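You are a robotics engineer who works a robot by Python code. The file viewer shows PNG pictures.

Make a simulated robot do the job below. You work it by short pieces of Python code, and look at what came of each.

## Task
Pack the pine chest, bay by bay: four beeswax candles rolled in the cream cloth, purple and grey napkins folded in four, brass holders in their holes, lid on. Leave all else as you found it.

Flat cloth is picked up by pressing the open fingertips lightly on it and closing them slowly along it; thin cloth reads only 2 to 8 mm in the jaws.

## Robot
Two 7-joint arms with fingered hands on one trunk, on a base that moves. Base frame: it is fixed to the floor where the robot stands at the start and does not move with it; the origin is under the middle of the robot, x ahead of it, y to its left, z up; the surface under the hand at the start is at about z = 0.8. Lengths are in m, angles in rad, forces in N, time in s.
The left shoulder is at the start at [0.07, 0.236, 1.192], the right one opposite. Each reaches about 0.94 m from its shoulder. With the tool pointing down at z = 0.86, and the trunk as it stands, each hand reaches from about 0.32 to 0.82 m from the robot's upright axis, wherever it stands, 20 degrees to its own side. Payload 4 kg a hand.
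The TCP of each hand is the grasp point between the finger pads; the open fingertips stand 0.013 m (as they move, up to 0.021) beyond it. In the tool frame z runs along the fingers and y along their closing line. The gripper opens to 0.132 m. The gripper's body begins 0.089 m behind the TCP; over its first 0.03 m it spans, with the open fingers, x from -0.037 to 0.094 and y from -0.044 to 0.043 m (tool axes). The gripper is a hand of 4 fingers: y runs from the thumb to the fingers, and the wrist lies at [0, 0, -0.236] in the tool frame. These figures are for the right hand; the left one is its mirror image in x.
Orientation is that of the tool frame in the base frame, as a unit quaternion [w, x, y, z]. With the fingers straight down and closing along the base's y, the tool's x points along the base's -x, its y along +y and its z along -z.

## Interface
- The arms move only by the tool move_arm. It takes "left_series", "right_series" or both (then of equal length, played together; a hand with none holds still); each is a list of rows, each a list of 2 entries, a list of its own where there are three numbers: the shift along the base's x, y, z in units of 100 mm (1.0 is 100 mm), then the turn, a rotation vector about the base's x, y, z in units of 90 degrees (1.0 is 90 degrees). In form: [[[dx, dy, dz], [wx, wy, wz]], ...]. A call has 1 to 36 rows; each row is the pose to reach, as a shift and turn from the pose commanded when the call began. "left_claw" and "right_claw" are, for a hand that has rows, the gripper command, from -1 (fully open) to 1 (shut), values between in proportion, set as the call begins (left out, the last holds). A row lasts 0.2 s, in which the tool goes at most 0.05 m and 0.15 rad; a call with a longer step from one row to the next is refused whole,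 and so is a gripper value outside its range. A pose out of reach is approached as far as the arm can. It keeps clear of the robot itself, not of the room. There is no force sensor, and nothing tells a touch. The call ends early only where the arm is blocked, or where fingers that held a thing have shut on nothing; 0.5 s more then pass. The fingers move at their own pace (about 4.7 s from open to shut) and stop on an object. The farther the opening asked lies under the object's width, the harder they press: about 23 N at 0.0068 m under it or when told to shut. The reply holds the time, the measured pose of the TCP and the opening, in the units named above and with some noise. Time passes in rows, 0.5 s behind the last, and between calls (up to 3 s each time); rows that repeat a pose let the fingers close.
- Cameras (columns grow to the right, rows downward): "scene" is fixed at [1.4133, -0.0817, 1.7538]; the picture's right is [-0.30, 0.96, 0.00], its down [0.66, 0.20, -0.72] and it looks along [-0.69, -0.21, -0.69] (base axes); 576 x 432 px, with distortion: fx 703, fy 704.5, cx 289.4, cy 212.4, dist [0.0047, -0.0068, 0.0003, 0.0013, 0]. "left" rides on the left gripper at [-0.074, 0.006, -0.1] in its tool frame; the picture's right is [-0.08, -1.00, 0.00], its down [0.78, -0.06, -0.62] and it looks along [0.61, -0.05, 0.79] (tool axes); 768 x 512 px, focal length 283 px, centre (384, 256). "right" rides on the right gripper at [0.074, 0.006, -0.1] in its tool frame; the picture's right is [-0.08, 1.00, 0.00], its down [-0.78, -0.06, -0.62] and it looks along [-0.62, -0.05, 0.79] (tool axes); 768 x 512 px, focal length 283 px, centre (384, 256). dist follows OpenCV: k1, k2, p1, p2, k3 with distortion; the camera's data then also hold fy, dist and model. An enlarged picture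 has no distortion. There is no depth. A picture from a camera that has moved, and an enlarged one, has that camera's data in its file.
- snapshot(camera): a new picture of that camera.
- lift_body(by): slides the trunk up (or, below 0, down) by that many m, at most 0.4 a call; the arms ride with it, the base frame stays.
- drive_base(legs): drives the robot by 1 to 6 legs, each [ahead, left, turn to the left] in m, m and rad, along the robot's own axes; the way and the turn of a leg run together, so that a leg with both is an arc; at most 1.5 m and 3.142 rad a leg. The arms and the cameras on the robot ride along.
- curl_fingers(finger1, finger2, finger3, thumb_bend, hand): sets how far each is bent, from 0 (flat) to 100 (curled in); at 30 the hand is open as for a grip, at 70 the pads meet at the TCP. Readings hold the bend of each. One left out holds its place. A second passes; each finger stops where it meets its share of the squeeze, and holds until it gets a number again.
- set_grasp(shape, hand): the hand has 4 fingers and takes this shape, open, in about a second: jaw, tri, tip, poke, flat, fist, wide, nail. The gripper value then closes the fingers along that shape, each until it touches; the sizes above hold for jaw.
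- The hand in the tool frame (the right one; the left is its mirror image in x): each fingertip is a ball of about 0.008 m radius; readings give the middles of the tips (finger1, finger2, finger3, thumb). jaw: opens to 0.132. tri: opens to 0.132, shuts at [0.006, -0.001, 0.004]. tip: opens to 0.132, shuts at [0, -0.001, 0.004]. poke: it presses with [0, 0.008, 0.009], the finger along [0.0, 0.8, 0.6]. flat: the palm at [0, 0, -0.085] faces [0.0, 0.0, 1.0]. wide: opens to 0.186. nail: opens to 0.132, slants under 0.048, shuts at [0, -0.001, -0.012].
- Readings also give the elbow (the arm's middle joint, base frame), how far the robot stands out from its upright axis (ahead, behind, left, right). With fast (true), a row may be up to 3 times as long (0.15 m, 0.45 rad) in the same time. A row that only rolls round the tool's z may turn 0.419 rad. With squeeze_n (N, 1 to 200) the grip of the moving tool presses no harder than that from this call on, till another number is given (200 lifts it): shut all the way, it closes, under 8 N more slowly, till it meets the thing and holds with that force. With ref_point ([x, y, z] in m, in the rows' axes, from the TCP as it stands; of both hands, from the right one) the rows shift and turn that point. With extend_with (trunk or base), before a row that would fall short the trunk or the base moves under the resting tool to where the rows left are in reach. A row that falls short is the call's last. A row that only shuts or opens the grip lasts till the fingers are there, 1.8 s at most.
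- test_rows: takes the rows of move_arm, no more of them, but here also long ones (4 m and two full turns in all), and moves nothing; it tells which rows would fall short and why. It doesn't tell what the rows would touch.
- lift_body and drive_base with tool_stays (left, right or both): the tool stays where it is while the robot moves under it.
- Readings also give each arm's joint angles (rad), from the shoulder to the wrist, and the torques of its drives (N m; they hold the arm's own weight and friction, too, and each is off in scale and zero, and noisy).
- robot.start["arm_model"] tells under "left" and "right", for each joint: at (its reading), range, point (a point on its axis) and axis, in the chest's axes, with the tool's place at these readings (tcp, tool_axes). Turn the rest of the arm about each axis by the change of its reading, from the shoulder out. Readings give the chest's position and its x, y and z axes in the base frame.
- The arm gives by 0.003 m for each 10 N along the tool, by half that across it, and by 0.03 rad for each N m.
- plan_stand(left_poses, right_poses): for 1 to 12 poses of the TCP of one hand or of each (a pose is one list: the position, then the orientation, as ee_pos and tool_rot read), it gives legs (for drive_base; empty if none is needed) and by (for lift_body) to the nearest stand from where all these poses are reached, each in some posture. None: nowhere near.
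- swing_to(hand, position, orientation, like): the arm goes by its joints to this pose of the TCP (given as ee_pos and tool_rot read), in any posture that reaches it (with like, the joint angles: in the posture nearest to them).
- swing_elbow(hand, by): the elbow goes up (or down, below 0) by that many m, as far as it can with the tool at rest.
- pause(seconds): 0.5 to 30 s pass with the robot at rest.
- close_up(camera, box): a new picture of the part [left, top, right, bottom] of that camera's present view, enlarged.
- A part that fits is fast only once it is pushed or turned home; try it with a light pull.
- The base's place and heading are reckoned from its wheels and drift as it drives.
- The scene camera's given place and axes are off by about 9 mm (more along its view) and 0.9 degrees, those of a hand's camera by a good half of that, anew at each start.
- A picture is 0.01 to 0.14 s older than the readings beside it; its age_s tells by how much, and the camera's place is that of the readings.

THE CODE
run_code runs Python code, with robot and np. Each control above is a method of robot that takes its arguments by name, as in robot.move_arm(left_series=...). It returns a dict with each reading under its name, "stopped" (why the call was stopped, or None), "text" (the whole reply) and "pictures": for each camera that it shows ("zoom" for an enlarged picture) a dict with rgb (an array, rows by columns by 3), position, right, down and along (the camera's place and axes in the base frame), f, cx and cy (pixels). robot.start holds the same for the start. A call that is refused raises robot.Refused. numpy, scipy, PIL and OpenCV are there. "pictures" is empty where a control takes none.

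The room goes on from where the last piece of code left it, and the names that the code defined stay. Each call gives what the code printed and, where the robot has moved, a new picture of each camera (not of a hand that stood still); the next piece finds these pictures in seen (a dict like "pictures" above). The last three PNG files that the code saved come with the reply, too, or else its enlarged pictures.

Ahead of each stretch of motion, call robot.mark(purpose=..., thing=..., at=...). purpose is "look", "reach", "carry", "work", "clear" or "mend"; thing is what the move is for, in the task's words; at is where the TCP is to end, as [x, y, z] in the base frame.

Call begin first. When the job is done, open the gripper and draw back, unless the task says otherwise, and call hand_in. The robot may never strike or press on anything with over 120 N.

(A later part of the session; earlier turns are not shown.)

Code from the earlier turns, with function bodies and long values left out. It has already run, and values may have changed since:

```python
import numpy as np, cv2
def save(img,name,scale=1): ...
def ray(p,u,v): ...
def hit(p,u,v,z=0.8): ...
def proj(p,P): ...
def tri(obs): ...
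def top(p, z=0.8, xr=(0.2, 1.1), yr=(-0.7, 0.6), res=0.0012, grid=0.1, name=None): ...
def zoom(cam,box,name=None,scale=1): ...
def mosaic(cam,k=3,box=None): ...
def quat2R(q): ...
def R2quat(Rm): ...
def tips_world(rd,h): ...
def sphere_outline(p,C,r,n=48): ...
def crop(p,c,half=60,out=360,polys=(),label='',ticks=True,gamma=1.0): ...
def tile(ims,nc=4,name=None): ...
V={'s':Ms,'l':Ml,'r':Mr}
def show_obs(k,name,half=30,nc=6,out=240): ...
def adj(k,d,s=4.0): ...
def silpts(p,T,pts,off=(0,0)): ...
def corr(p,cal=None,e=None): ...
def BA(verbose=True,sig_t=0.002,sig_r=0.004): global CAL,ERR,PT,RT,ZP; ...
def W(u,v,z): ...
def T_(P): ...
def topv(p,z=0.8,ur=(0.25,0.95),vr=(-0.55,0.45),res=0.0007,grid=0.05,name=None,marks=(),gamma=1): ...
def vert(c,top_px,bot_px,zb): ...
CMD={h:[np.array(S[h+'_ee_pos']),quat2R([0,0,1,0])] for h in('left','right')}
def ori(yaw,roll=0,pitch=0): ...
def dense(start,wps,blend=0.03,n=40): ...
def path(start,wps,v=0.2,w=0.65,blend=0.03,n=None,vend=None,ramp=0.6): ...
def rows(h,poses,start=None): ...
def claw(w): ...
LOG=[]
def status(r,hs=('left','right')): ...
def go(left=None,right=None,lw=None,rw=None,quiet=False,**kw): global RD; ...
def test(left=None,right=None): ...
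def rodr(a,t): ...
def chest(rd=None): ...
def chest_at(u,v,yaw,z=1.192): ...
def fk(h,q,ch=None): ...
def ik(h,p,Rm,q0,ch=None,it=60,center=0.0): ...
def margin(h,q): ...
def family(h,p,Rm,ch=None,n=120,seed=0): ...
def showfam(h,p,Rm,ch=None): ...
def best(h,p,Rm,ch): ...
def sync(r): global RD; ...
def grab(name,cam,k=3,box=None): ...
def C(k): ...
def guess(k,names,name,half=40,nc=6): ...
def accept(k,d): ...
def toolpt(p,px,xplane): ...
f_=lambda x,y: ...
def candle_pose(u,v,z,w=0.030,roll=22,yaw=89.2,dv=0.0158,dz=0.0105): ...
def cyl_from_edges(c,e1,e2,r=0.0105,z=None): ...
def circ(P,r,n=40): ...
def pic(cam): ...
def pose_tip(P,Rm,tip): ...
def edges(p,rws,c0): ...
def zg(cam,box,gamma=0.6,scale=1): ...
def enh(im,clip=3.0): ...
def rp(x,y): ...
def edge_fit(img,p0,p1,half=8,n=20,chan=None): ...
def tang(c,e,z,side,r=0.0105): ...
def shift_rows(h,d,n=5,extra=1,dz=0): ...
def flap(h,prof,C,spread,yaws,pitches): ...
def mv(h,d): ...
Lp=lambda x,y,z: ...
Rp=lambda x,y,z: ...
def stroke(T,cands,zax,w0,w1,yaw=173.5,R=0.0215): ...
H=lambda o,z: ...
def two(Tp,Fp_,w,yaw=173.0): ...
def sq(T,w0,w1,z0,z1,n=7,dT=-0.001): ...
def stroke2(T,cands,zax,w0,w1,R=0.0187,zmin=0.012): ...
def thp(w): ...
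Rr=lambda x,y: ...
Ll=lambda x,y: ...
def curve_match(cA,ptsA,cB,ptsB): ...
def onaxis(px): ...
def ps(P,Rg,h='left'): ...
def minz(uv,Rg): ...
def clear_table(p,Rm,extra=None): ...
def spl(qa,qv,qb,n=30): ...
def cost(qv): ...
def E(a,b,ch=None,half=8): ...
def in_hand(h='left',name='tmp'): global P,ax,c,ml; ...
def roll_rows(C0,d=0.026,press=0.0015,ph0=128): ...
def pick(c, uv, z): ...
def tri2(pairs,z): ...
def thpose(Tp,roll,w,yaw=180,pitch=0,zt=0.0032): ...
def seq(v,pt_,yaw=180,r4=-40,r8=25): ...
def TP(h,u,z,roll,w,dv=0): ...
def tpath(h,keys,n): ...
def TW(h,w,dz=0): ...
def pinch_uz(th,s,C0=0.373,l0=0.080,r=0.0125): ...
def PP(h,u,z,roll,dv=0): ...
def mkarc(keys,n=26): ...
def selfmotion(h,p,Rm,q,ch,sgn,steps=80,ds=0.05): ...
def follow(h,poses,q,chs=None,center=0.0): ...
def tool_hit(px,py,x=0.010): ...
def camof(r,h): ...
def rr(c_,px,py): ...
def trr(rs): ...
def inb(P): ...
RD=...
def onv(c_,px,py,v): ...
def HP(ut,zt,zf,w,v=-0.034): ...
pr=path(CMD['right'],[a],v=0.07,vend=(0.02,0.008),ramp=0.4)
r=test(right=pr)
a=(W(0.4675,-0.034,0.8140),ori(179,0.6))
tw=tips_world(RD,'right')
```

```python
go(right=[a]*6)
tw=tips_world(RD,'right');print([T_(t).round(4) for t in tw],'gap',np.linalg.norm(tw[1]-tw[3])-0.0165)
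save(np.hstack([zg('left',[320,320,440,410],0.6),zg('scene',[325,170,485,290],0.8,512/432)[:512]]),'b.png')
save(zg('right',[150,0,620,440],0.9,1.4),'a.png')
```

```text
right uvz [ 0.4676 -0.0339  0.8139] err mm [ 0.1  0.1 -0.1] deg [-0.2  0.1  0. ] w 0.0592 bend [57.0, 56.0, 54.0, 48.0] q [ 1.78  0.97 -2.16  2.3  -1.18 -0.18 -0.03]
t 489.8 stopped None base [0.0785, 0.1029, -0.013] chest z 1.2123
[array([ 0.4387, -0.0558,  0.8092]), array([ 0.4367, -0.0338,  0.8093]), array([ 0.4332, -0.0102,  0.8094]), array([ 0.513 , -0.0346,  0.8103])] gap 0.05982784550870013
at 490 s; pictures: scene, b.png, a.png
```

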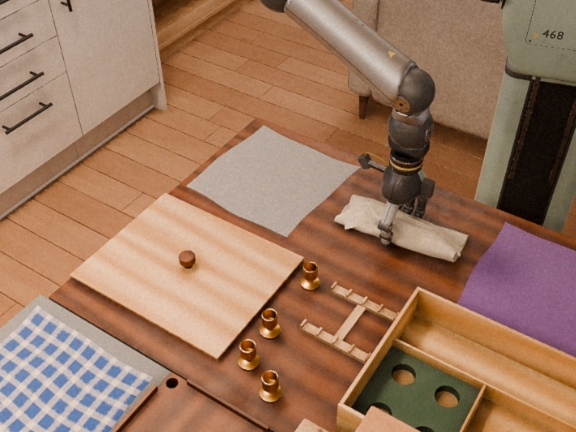

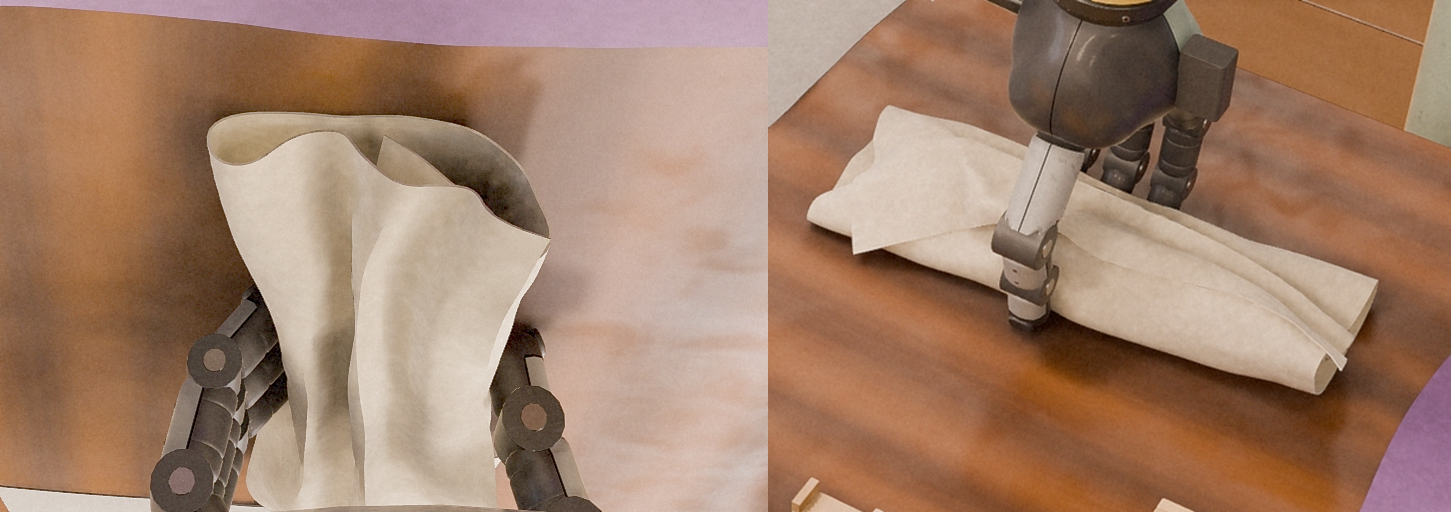

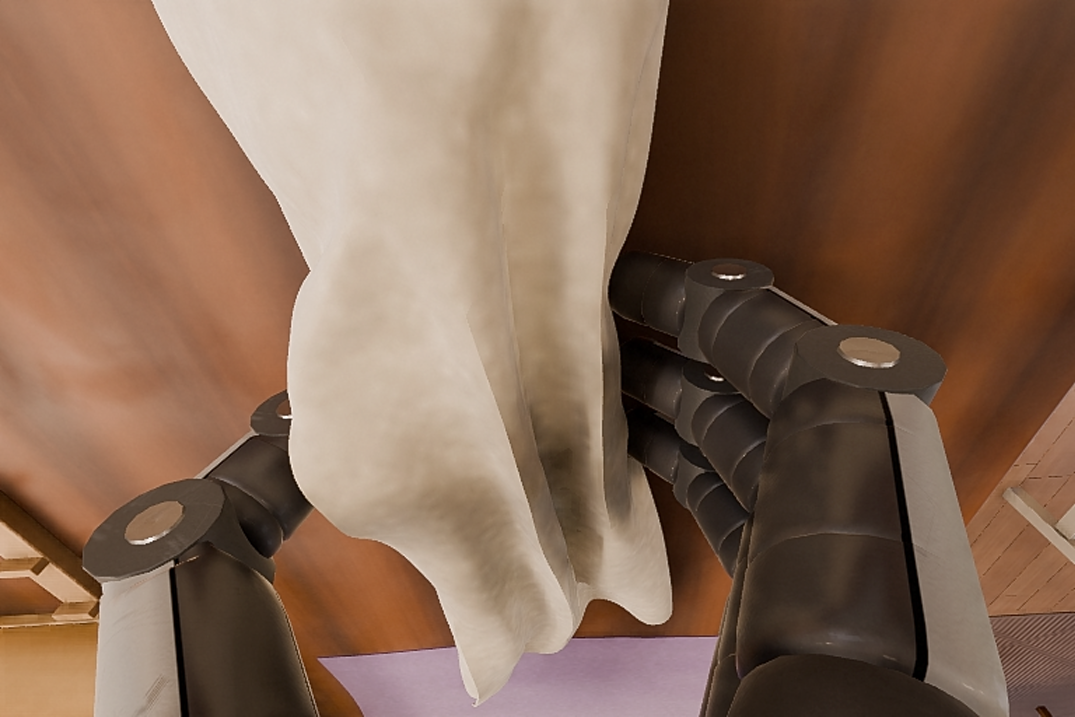

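```python
robot.mark(purpose='carry',thing='candles rolled in the cream cloth',at=W(0.69,0.246,0.857).tolist())
p0,R0=CMD['right']
go(right=path(CMD['right'],[(p0+[0,0,0.015],R0)],v=0.025,ramp=0.4))
tw=tips_world(RD,'right');print([T_(t).round(4) for t in tw],'gap',np.linalg.norm(tw[1]-tw[3])-0.0165)
save(np.hstack([zg('left',[320,322,440,412],0.6),zg('scene',[325,165,485,285],0.8,512/432)[:512]]),'b.png')
mr=grab('R66','right',3,[180,0,540,450]);cr=corr(mr)
save(topv(cr,0.828,(0.40,0.54),(-0.14,0.13),0.00025,0.01,gamma=1.5,marks=[T_(t) for t in tw]),'a.png')
ms=grab('s_now','scene',4,[325,155,485,275]);c=corr(ms)
save(topv(c,0.828,(0.39,0.55),(-0.18,0.14),0.0003,0.01),'c.png')
```

```text
right uvz [ 0.4678 -0.0339  0.8287] err mm [ 0.3  0.1 -0.3] deg [-0.1  0.   0. ] w 0.0592 bend [57.0, 56.0, 54.0, 48.0] q [ 1.81  0.98 -2.14  2.33 -1.21 -0.14 -0.01]
t 491.2 stopped None base [0.0785, 0.1029, -0.013] chest z 1.2123
[array([ 0.4389, -0.0557,  0.824 ]), array([ 0.4369, -0.0338,  0.824 ]), array([ 0.4334, -0.0101,  0.8241]), array([ 0.5132, -0.0346,  0.8252])] gap 0.05982784550870014
at 491 s; pictures: scene, right, b.png, a.png, c.png
```

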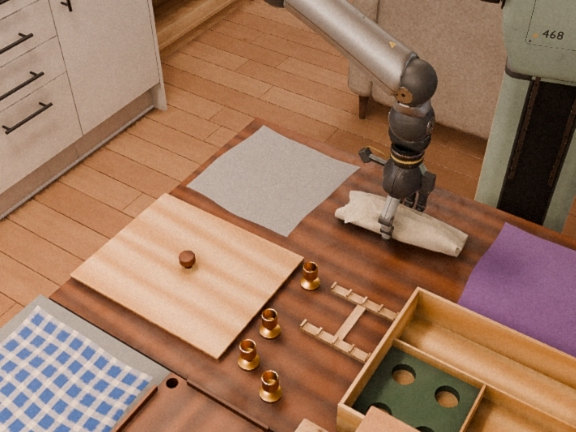

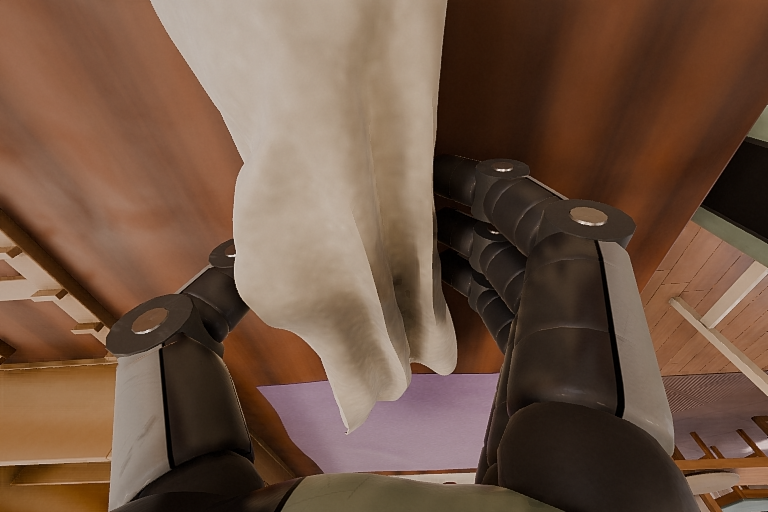

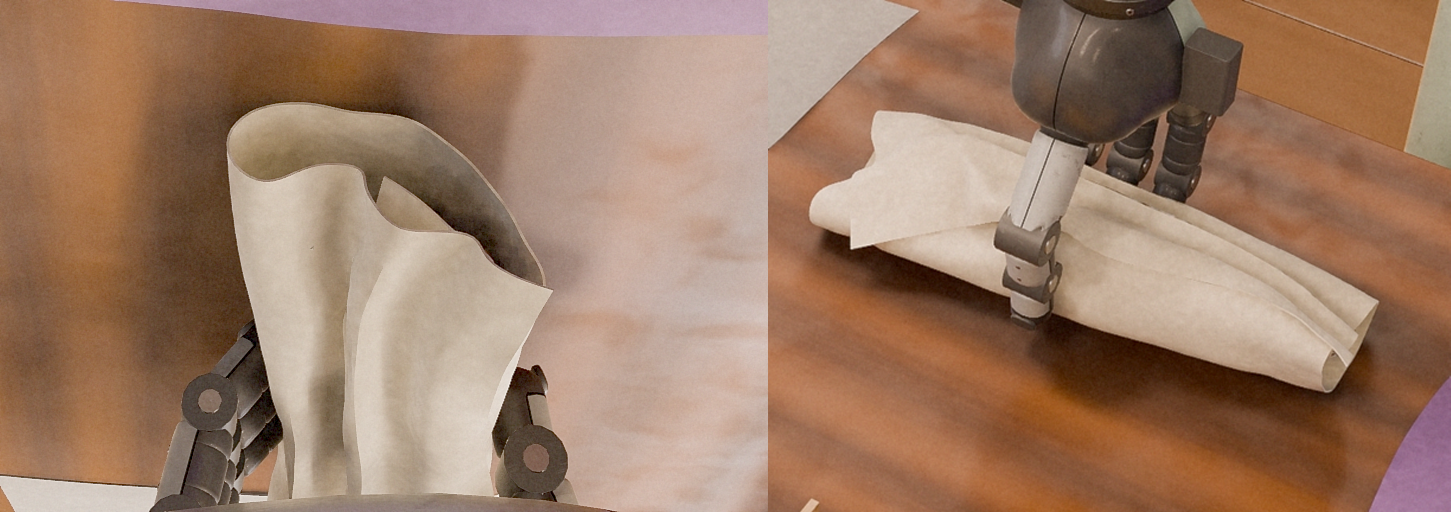

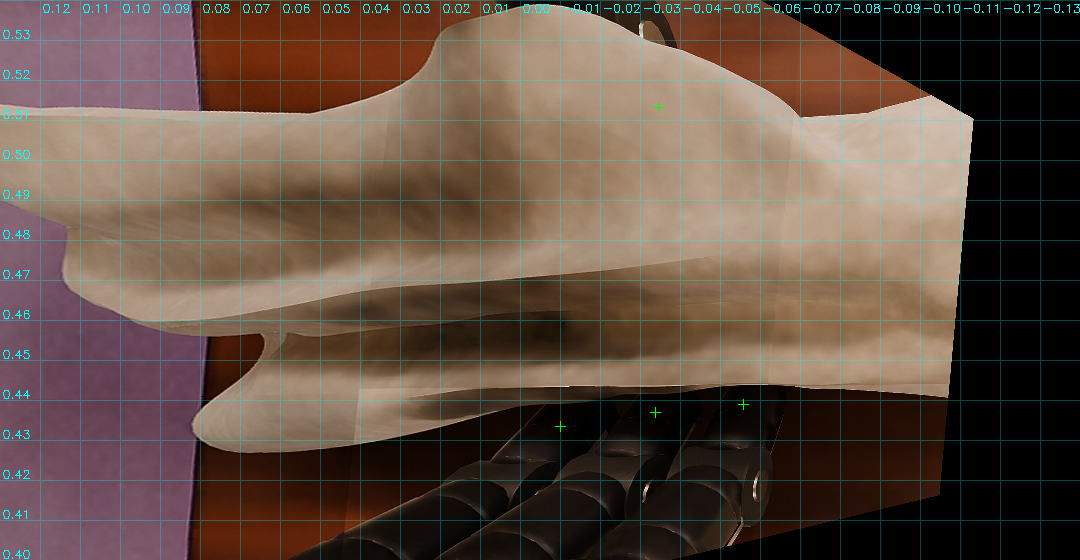

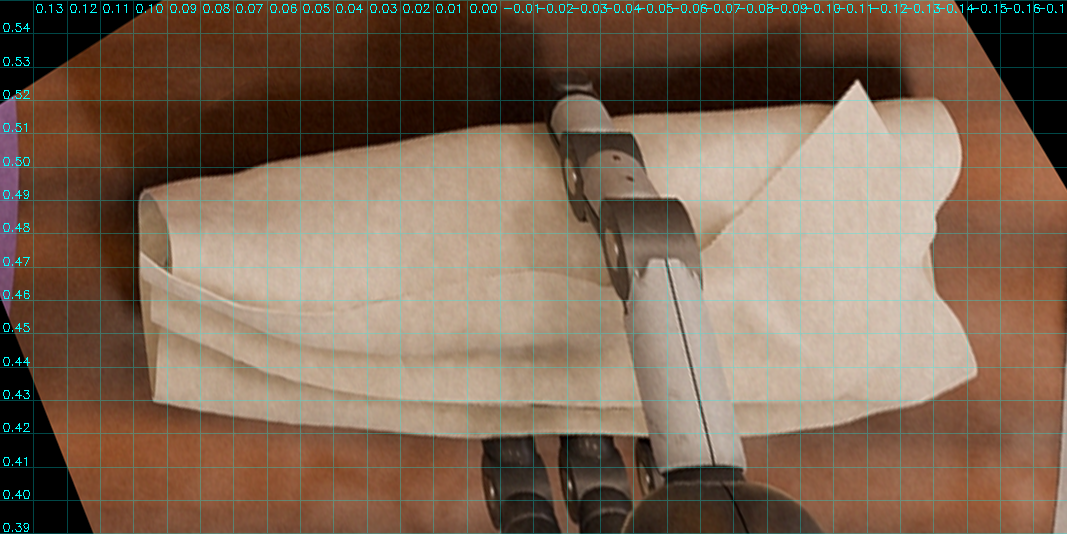

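```python
Rb=ori(175.5,8)
pr=path(CMD['right'],[(W(0.52,0.08,0.872),ori(178,2),0.05),(W(0.59,0.19,0.914),ori(176.5,5),0.04),(W(0.688,0.226,0.914),Rb,0.015),(W(0.691,0.226,0.895),Rb)],v=0.14,vend=(0.04,0.015),ramp=0.8)
full=pr+path(pr[-1],[(W(0.692,0.226,0.855),Rb),(W(0.70,0.226,0.86),Rb)],n=3)
r=test(right=full)
if 'fall short' not in r['text']:
    go(right=pr)
    tw=tips_world(RD,'right');print([T_(t).round(4) for t in tw],'gap',np.linalg.norm(tw[1]-tw[3])-0.0165)
    mr=grab('R67','right',2);cr=corr(mr)
    save(np.vstack([topv(cr,0.868,(0.60,0.78),(0.06,0.44),0.0004,0.01,marks=[T_(t) for t in tw]),topv(cr,0.837,(0.60,0.78),(0.06,0.44),0.0004,0.01,marks=[T_(t) for t in tw])]),'a.png')
    save(zg('scene',[380,220,576,400],0.8,1.6),'b.png')
    save(zg('left',[480,150,768,400],0.7,1.4),'c.png')
```

```text
every row is in reach
right fingertips at the last pose, as now bent (base frame): [[0.699, 0.013, 0.859], [0.706, 0.035, 0.859], [0.711, 0.058, 0.86], [0.777, 0.008, 0.851]]
right uvz [0.6911 0.2256 0.8955] err mm [ 0.1 -0.4  0.5] deg [-0.  -0.3 -0.1] w 0.0592 bend [57.0, 56.0, 55.0, 48.0] q [ 1.79 -0.02 -2.24  0.85 -1.23  0.73 -0.34]
t 496.4 stopped None base [0.0785, 0.103, -0.013] chest z 1.2123
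[array([0.6606, 0.2057, 0.8942]), array([0.66  , 0.2277, 0.8947]), array([0.6598, 0.2511, 0.8943]), array([0.7356, 0.2222, 0.8865])] gap 0.059827845508700225
at 497 s; pictures: scene, right, a.png, b.png, c.png
```

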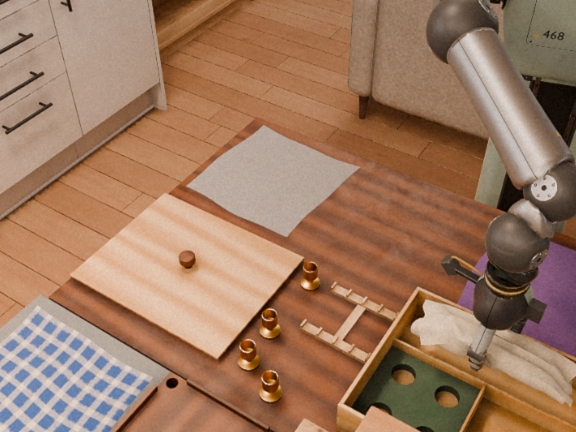

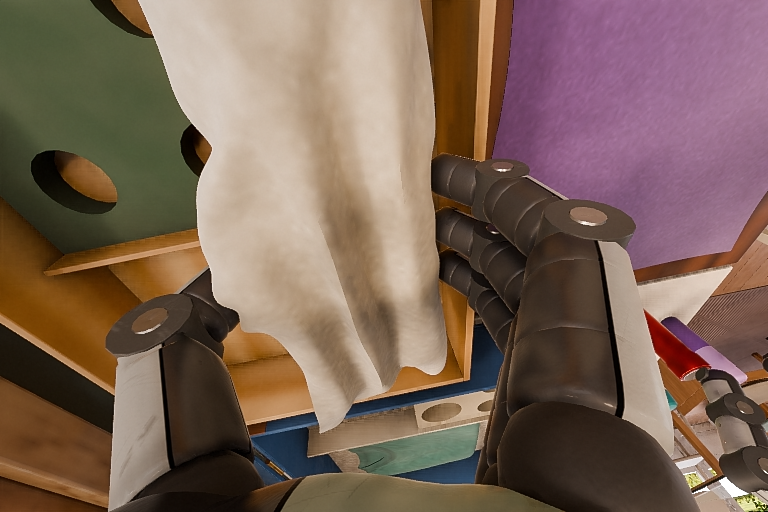

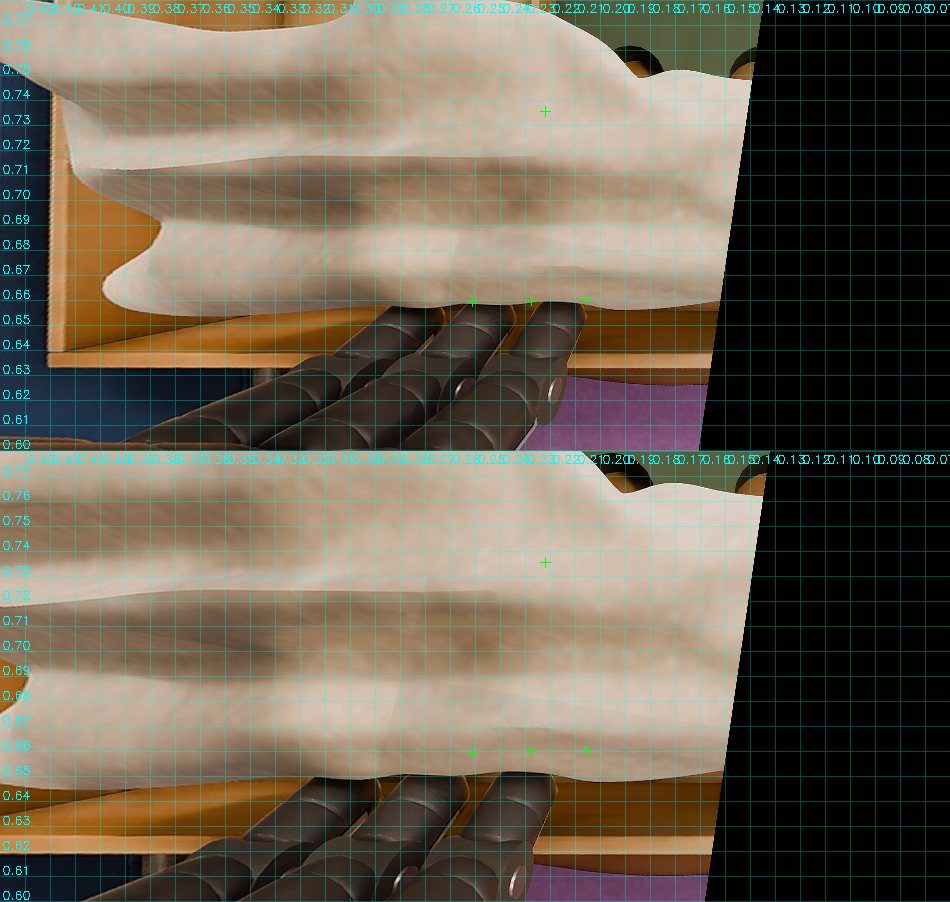

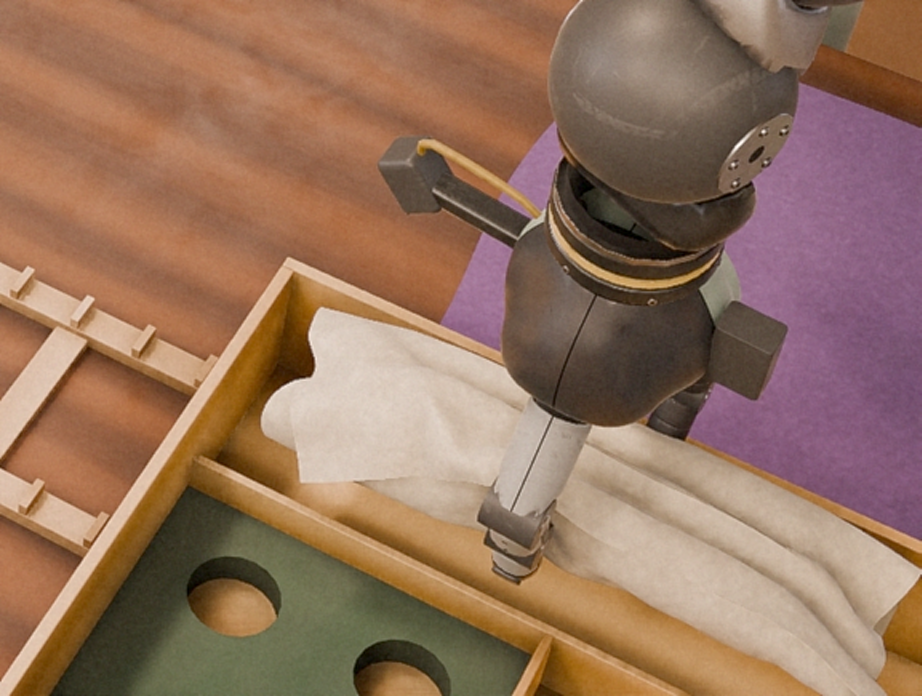

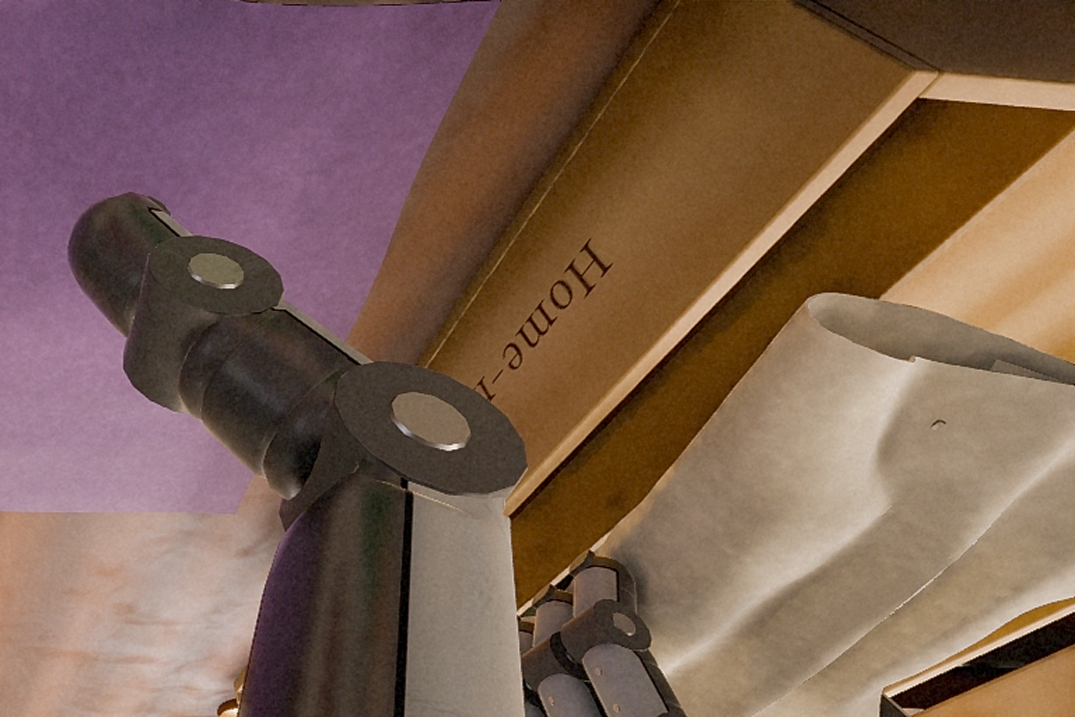

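```python
pr=path(CMD['right'],[(W(0.6942,0.226,0.875),Rb,0.005),(W(0.6942,0.226,0.8545),Rb)],v=0.04,vend=(0.02,0.01),ramp=0.4)
go(right=pr)
tw=tips_world(RD,'right');print([T_(t).round(4) for t in tw],'gap',np.linalg.norm(tw[1]-tw[3])-0.0165)
save(zg('scene',[380,240,576,420],0.8,1.6),'b.png')
save(zg('left',[560,200,768,420],0.7,1.4),'c.png')
```

```text
right uvz [0.6938 0.2262 0.8562] err mm [-0.4  0.2  1.7] deg [-0.2 -0.4  0. ] w 0.0592 bend [57.0, 56.0, 55.0, 48.0] q [ 1.71 -0.05 -2.27  0.78 -1.18  0.71 -0.34]
t 498.6 stopped None base [0.0785, 0.103, -0.013] chest z 1.2122
[array([0.6633, 0.2062, 0.855 ]), array([0.6627, 0.2282, 0.8553]), array([0.6625, 0.2516, 0.855 ]), array([0.7384, 0.2228, 0.8472])] gap 0.059827845508700114
at 499 s; pictures: scene, right, b.png, c.png
```

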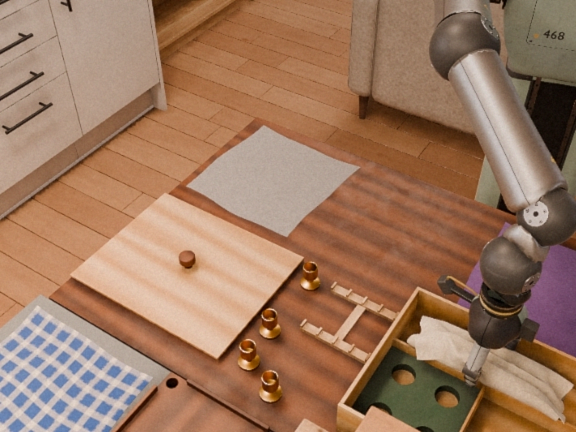

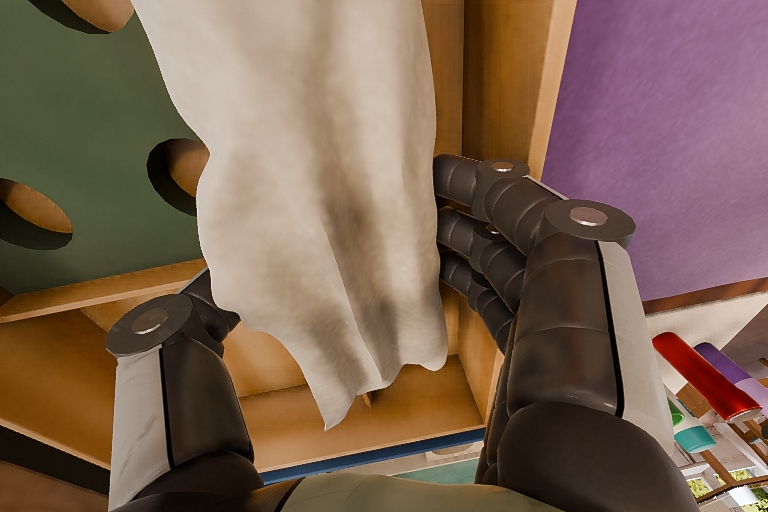

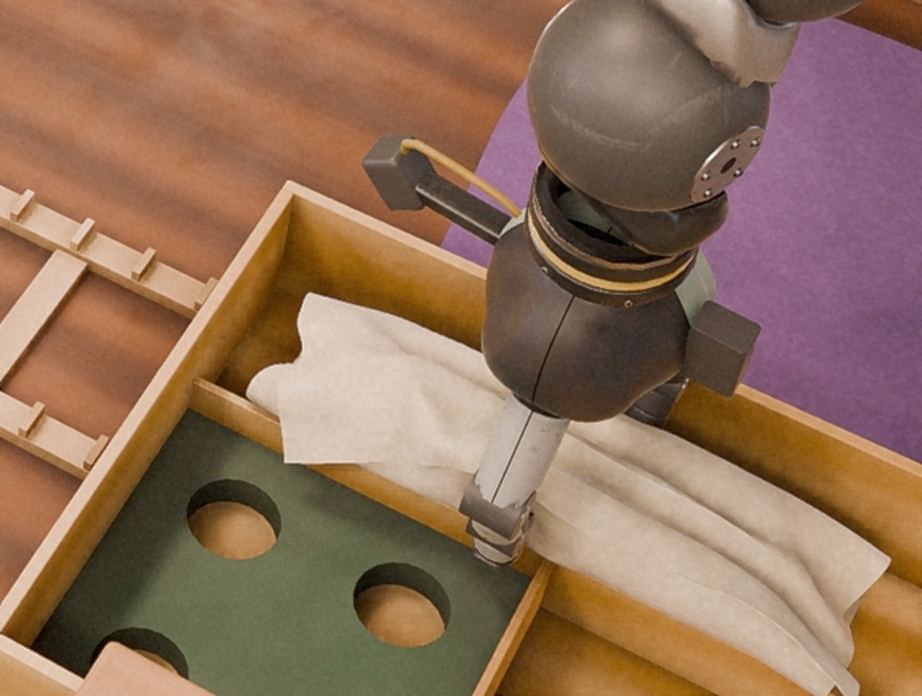

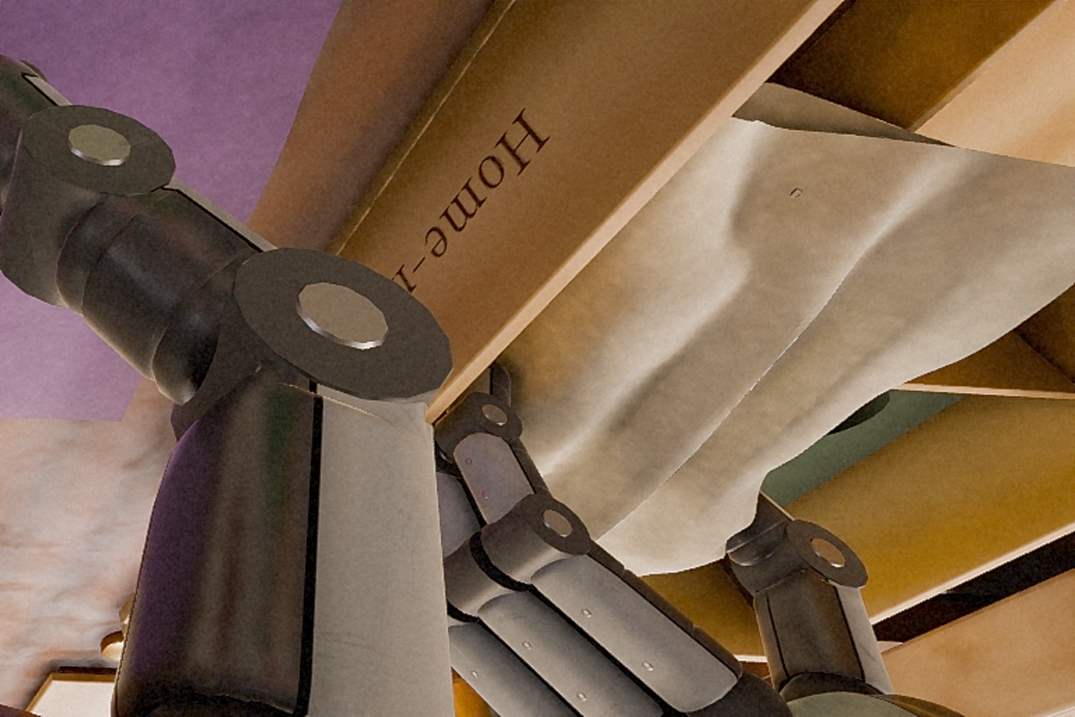

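```python
ms=grab('s_now','scene',4,[380,260,576,432]);c=corr(ms)
save(topv(c,0.849,(0.61,0.78),(0.07,0.39),0.0003,0.01),'a.png')
mr=grab('R68','right',2);cr=corr(mr)
save(topv(cr,0.85,(0.61,0.78),(0.07,0.39),0.0003,0.01),'b.png')
```

```text
at 499 s; pictures: a.png, b.png
```

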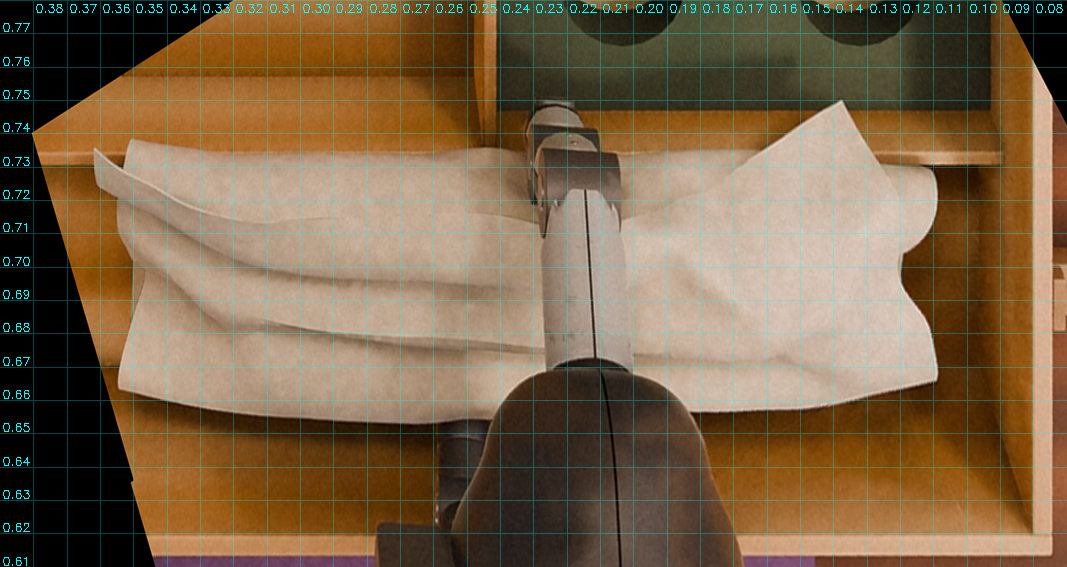

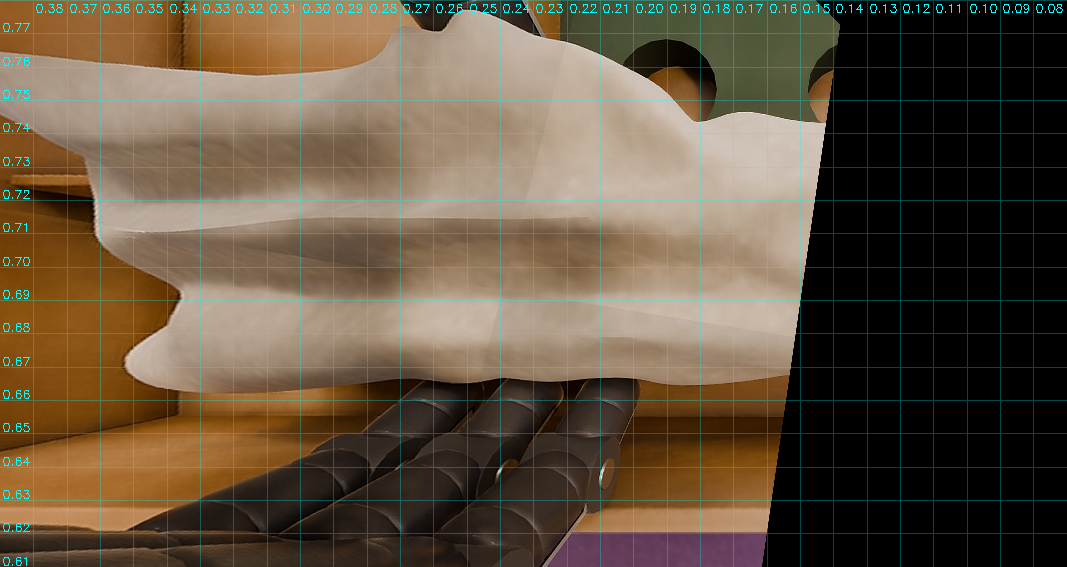

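```python
Rb2=ori(175.5,8.5)
pr=path(CMD['right'],[(W(0.6935,0.226,0.864),Rb2,0.004),(W(0.6865,0.226,0.8675),Rb2)],v=0.025,ramp=0.3)
go(right=pr)
tw=tips_world(RD,'right');print([T_(t).round(4) for t in tw],'gap',np.linalg.norm(tw[1]-tw[3])-0.0165)
robot.mark(purpose='clear',thing='candles rolled in the cream cloth',at=CMD['right'][0].tolist())
RD=robot.curl_fingers(thumb_bend=42,hand='right');LOG.append(RD);status(RD,['right'])
tw=tips_world(RD,'right');print([T_(t).round(4) for t in tw],'gap',np.linalg.norm(tw[1]-tw[3])-0.0165)
save(zg('scene',[380,240,576,420],0.8,1.6),'b.png')
save(robot.snapshot(camera='right')['pictures']['right']['rgb'],'a.png',1.3)
```

```text
right uvz [0.6859 0.2259 0.8673] err mm [-0.6 -0.1 -0.2] deg [-0.3 -0.2 -0.1] w 0.0592 bend [57.0, 56.0, 55.0, 48.0] q [ 1.74 -0.02 -2.24  0.84 -1.2   0.7  -0.33]
t 500.0 stopped None base [0.0785, 0.1029, -0.013] chest z 1.2121
[array([0.6554, 0.206 , 0.8664]), array([0.6548, 0.228 , 0.8668]), array([0.6546, 0.2514, 0.8664]), array([0.7304, 0.2224, 0.8578])] gap 0.059827845508700156
right uvz [0.686  0.2262 0.867 ] err mm [-0.5  0.2 -0.5] deg [-0.1 -0.2 -0.1] w 0.076 bend [57.0, 56.0, 55.0, 43.0] q [ 1.74 -0.02 -2.24  0.83 -1.2   0.7  -0.33]
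t 501.1 stopped None base [0.0785, 0.1029, -0.013] chest z 1.2122
[array([0.6555, 0.2062, 0.8661]), array([0.6549, 0.2282, 0.8665]), array([0.6547, 0.2516, 0.8662]), array([0.7438, 0.2216, 0.8555])] gap 0.07332366058004988
at 501 s; pictures: scene, right, b.png, a.png
```

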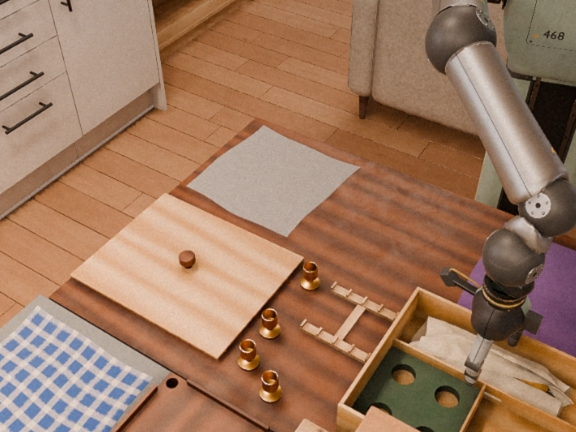

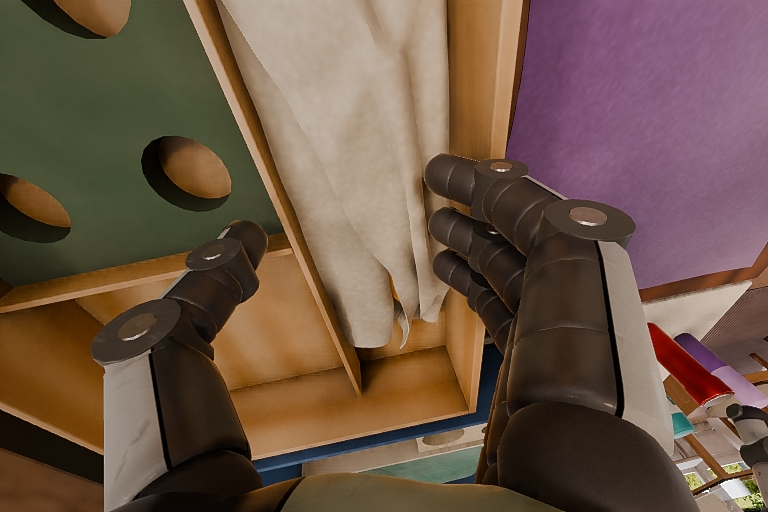

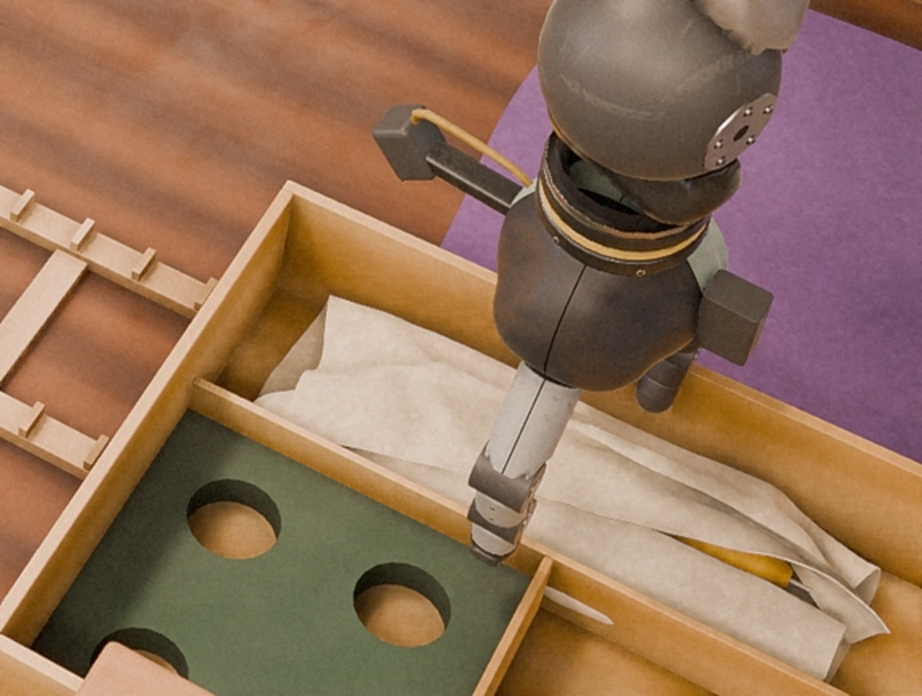

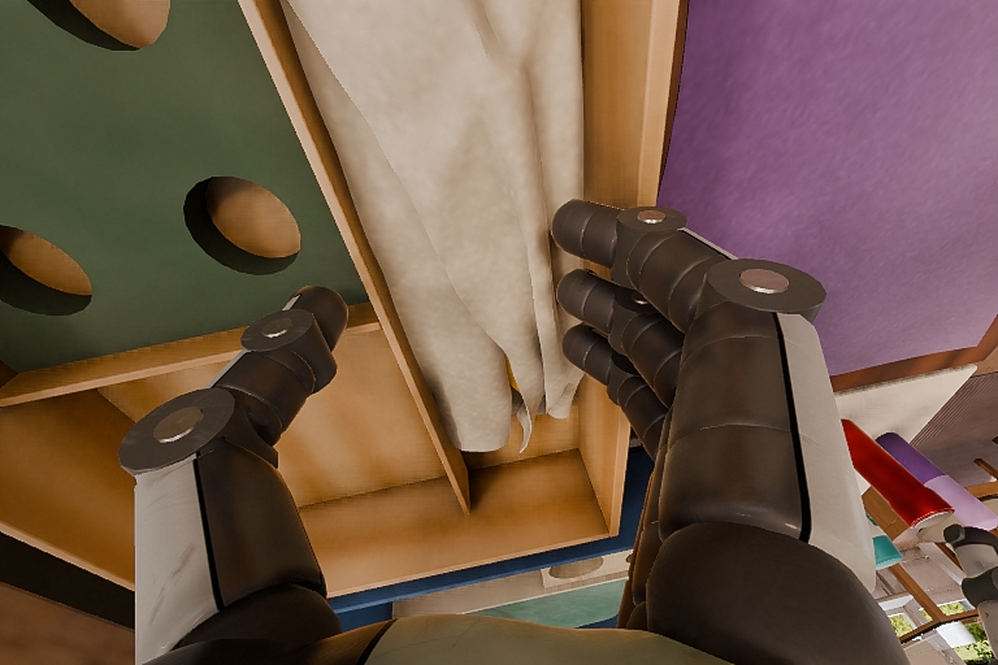

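```python
ms=grab('S69','scene',5,[390,280,576,432]);c=corr(ms)
save(topv(c,0.83,(0.62,0.76),(0.08,0.39),0.00025,0.01,gamma=1.2),'a.png')
mr=grab('R69','right',3,[200,0,480,380]);cr=corr(mr)
save(topv(cr,0.83,(0.62,0.76),(0.08,0.39),0.00025,0.01,gamma=1.3),'b.png')
save(np.hstack([zg('right',[330,240,460,365],0.9)[:512],zg('scene',[480,350,576,425],0.9,512/432)[:512]]),'c.png')
```

```text
at 501 s; pictures: a.png, b.png, c.png
```

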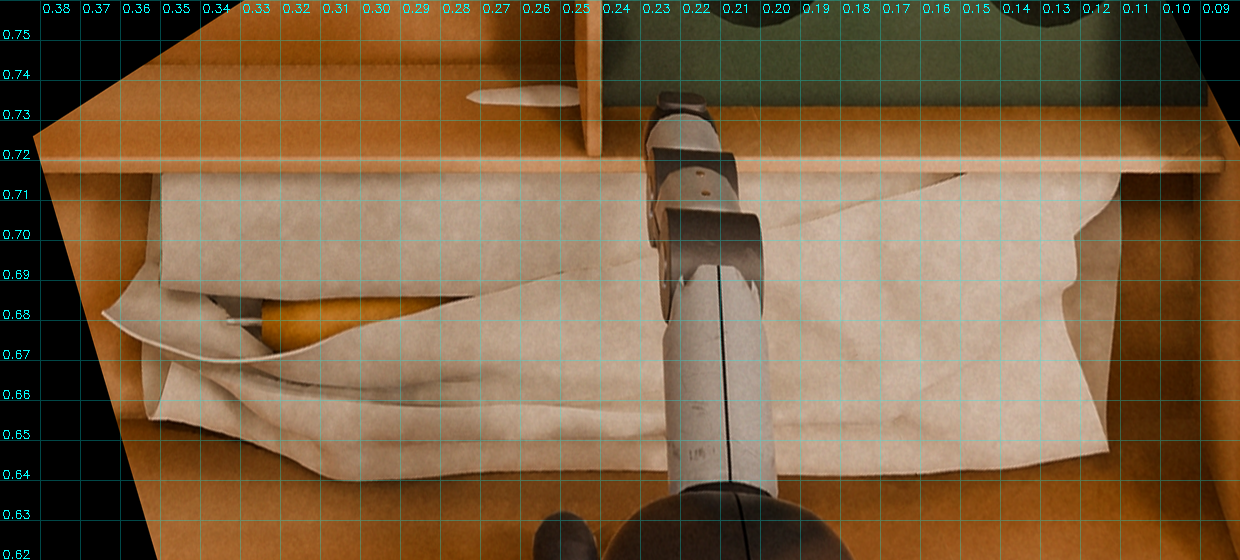

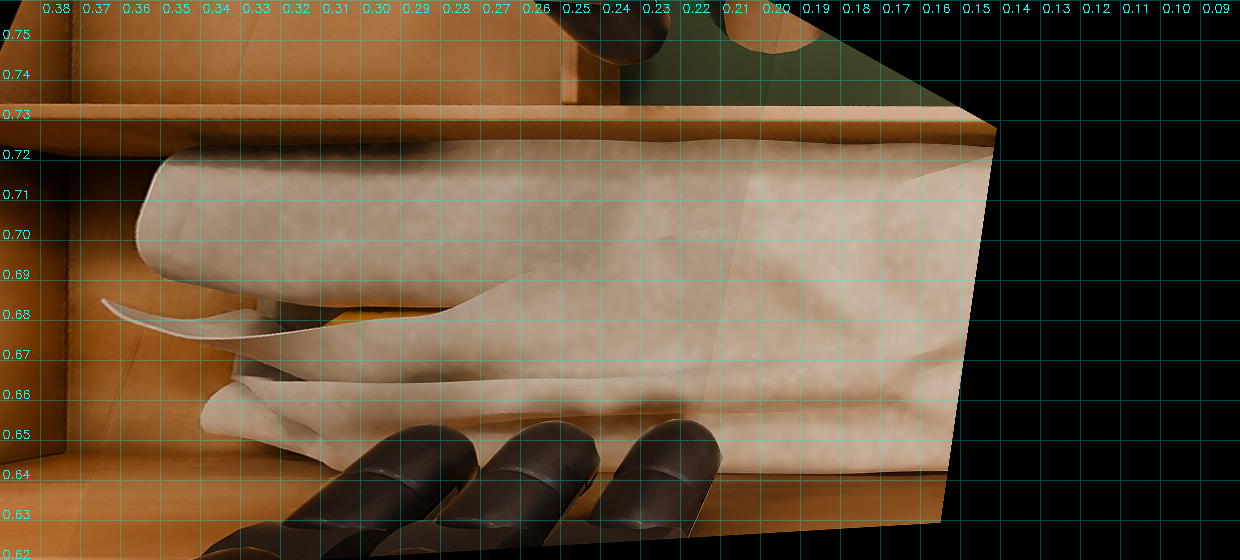

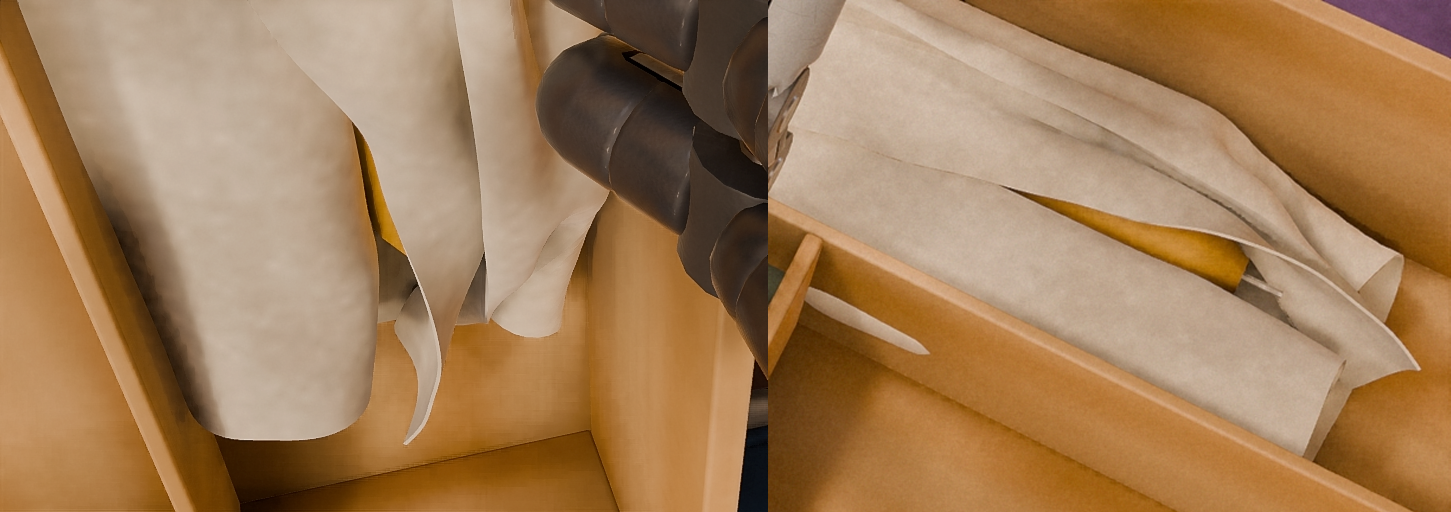

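```python
ml=V['L60'];cl=corr(ml)
save(ml['rgb'][0:420,800:1536],'a.png',1.5)
mr2=grab('R69b','right',4,[230,380,520,512]);save(mr2['rgb'],'b.png')
save(V['R67']['rgb'][640:1024,440:1100],'c.png',1.6)
```

```text
at 501 s; pictures: a.png, b.png, c.png
```

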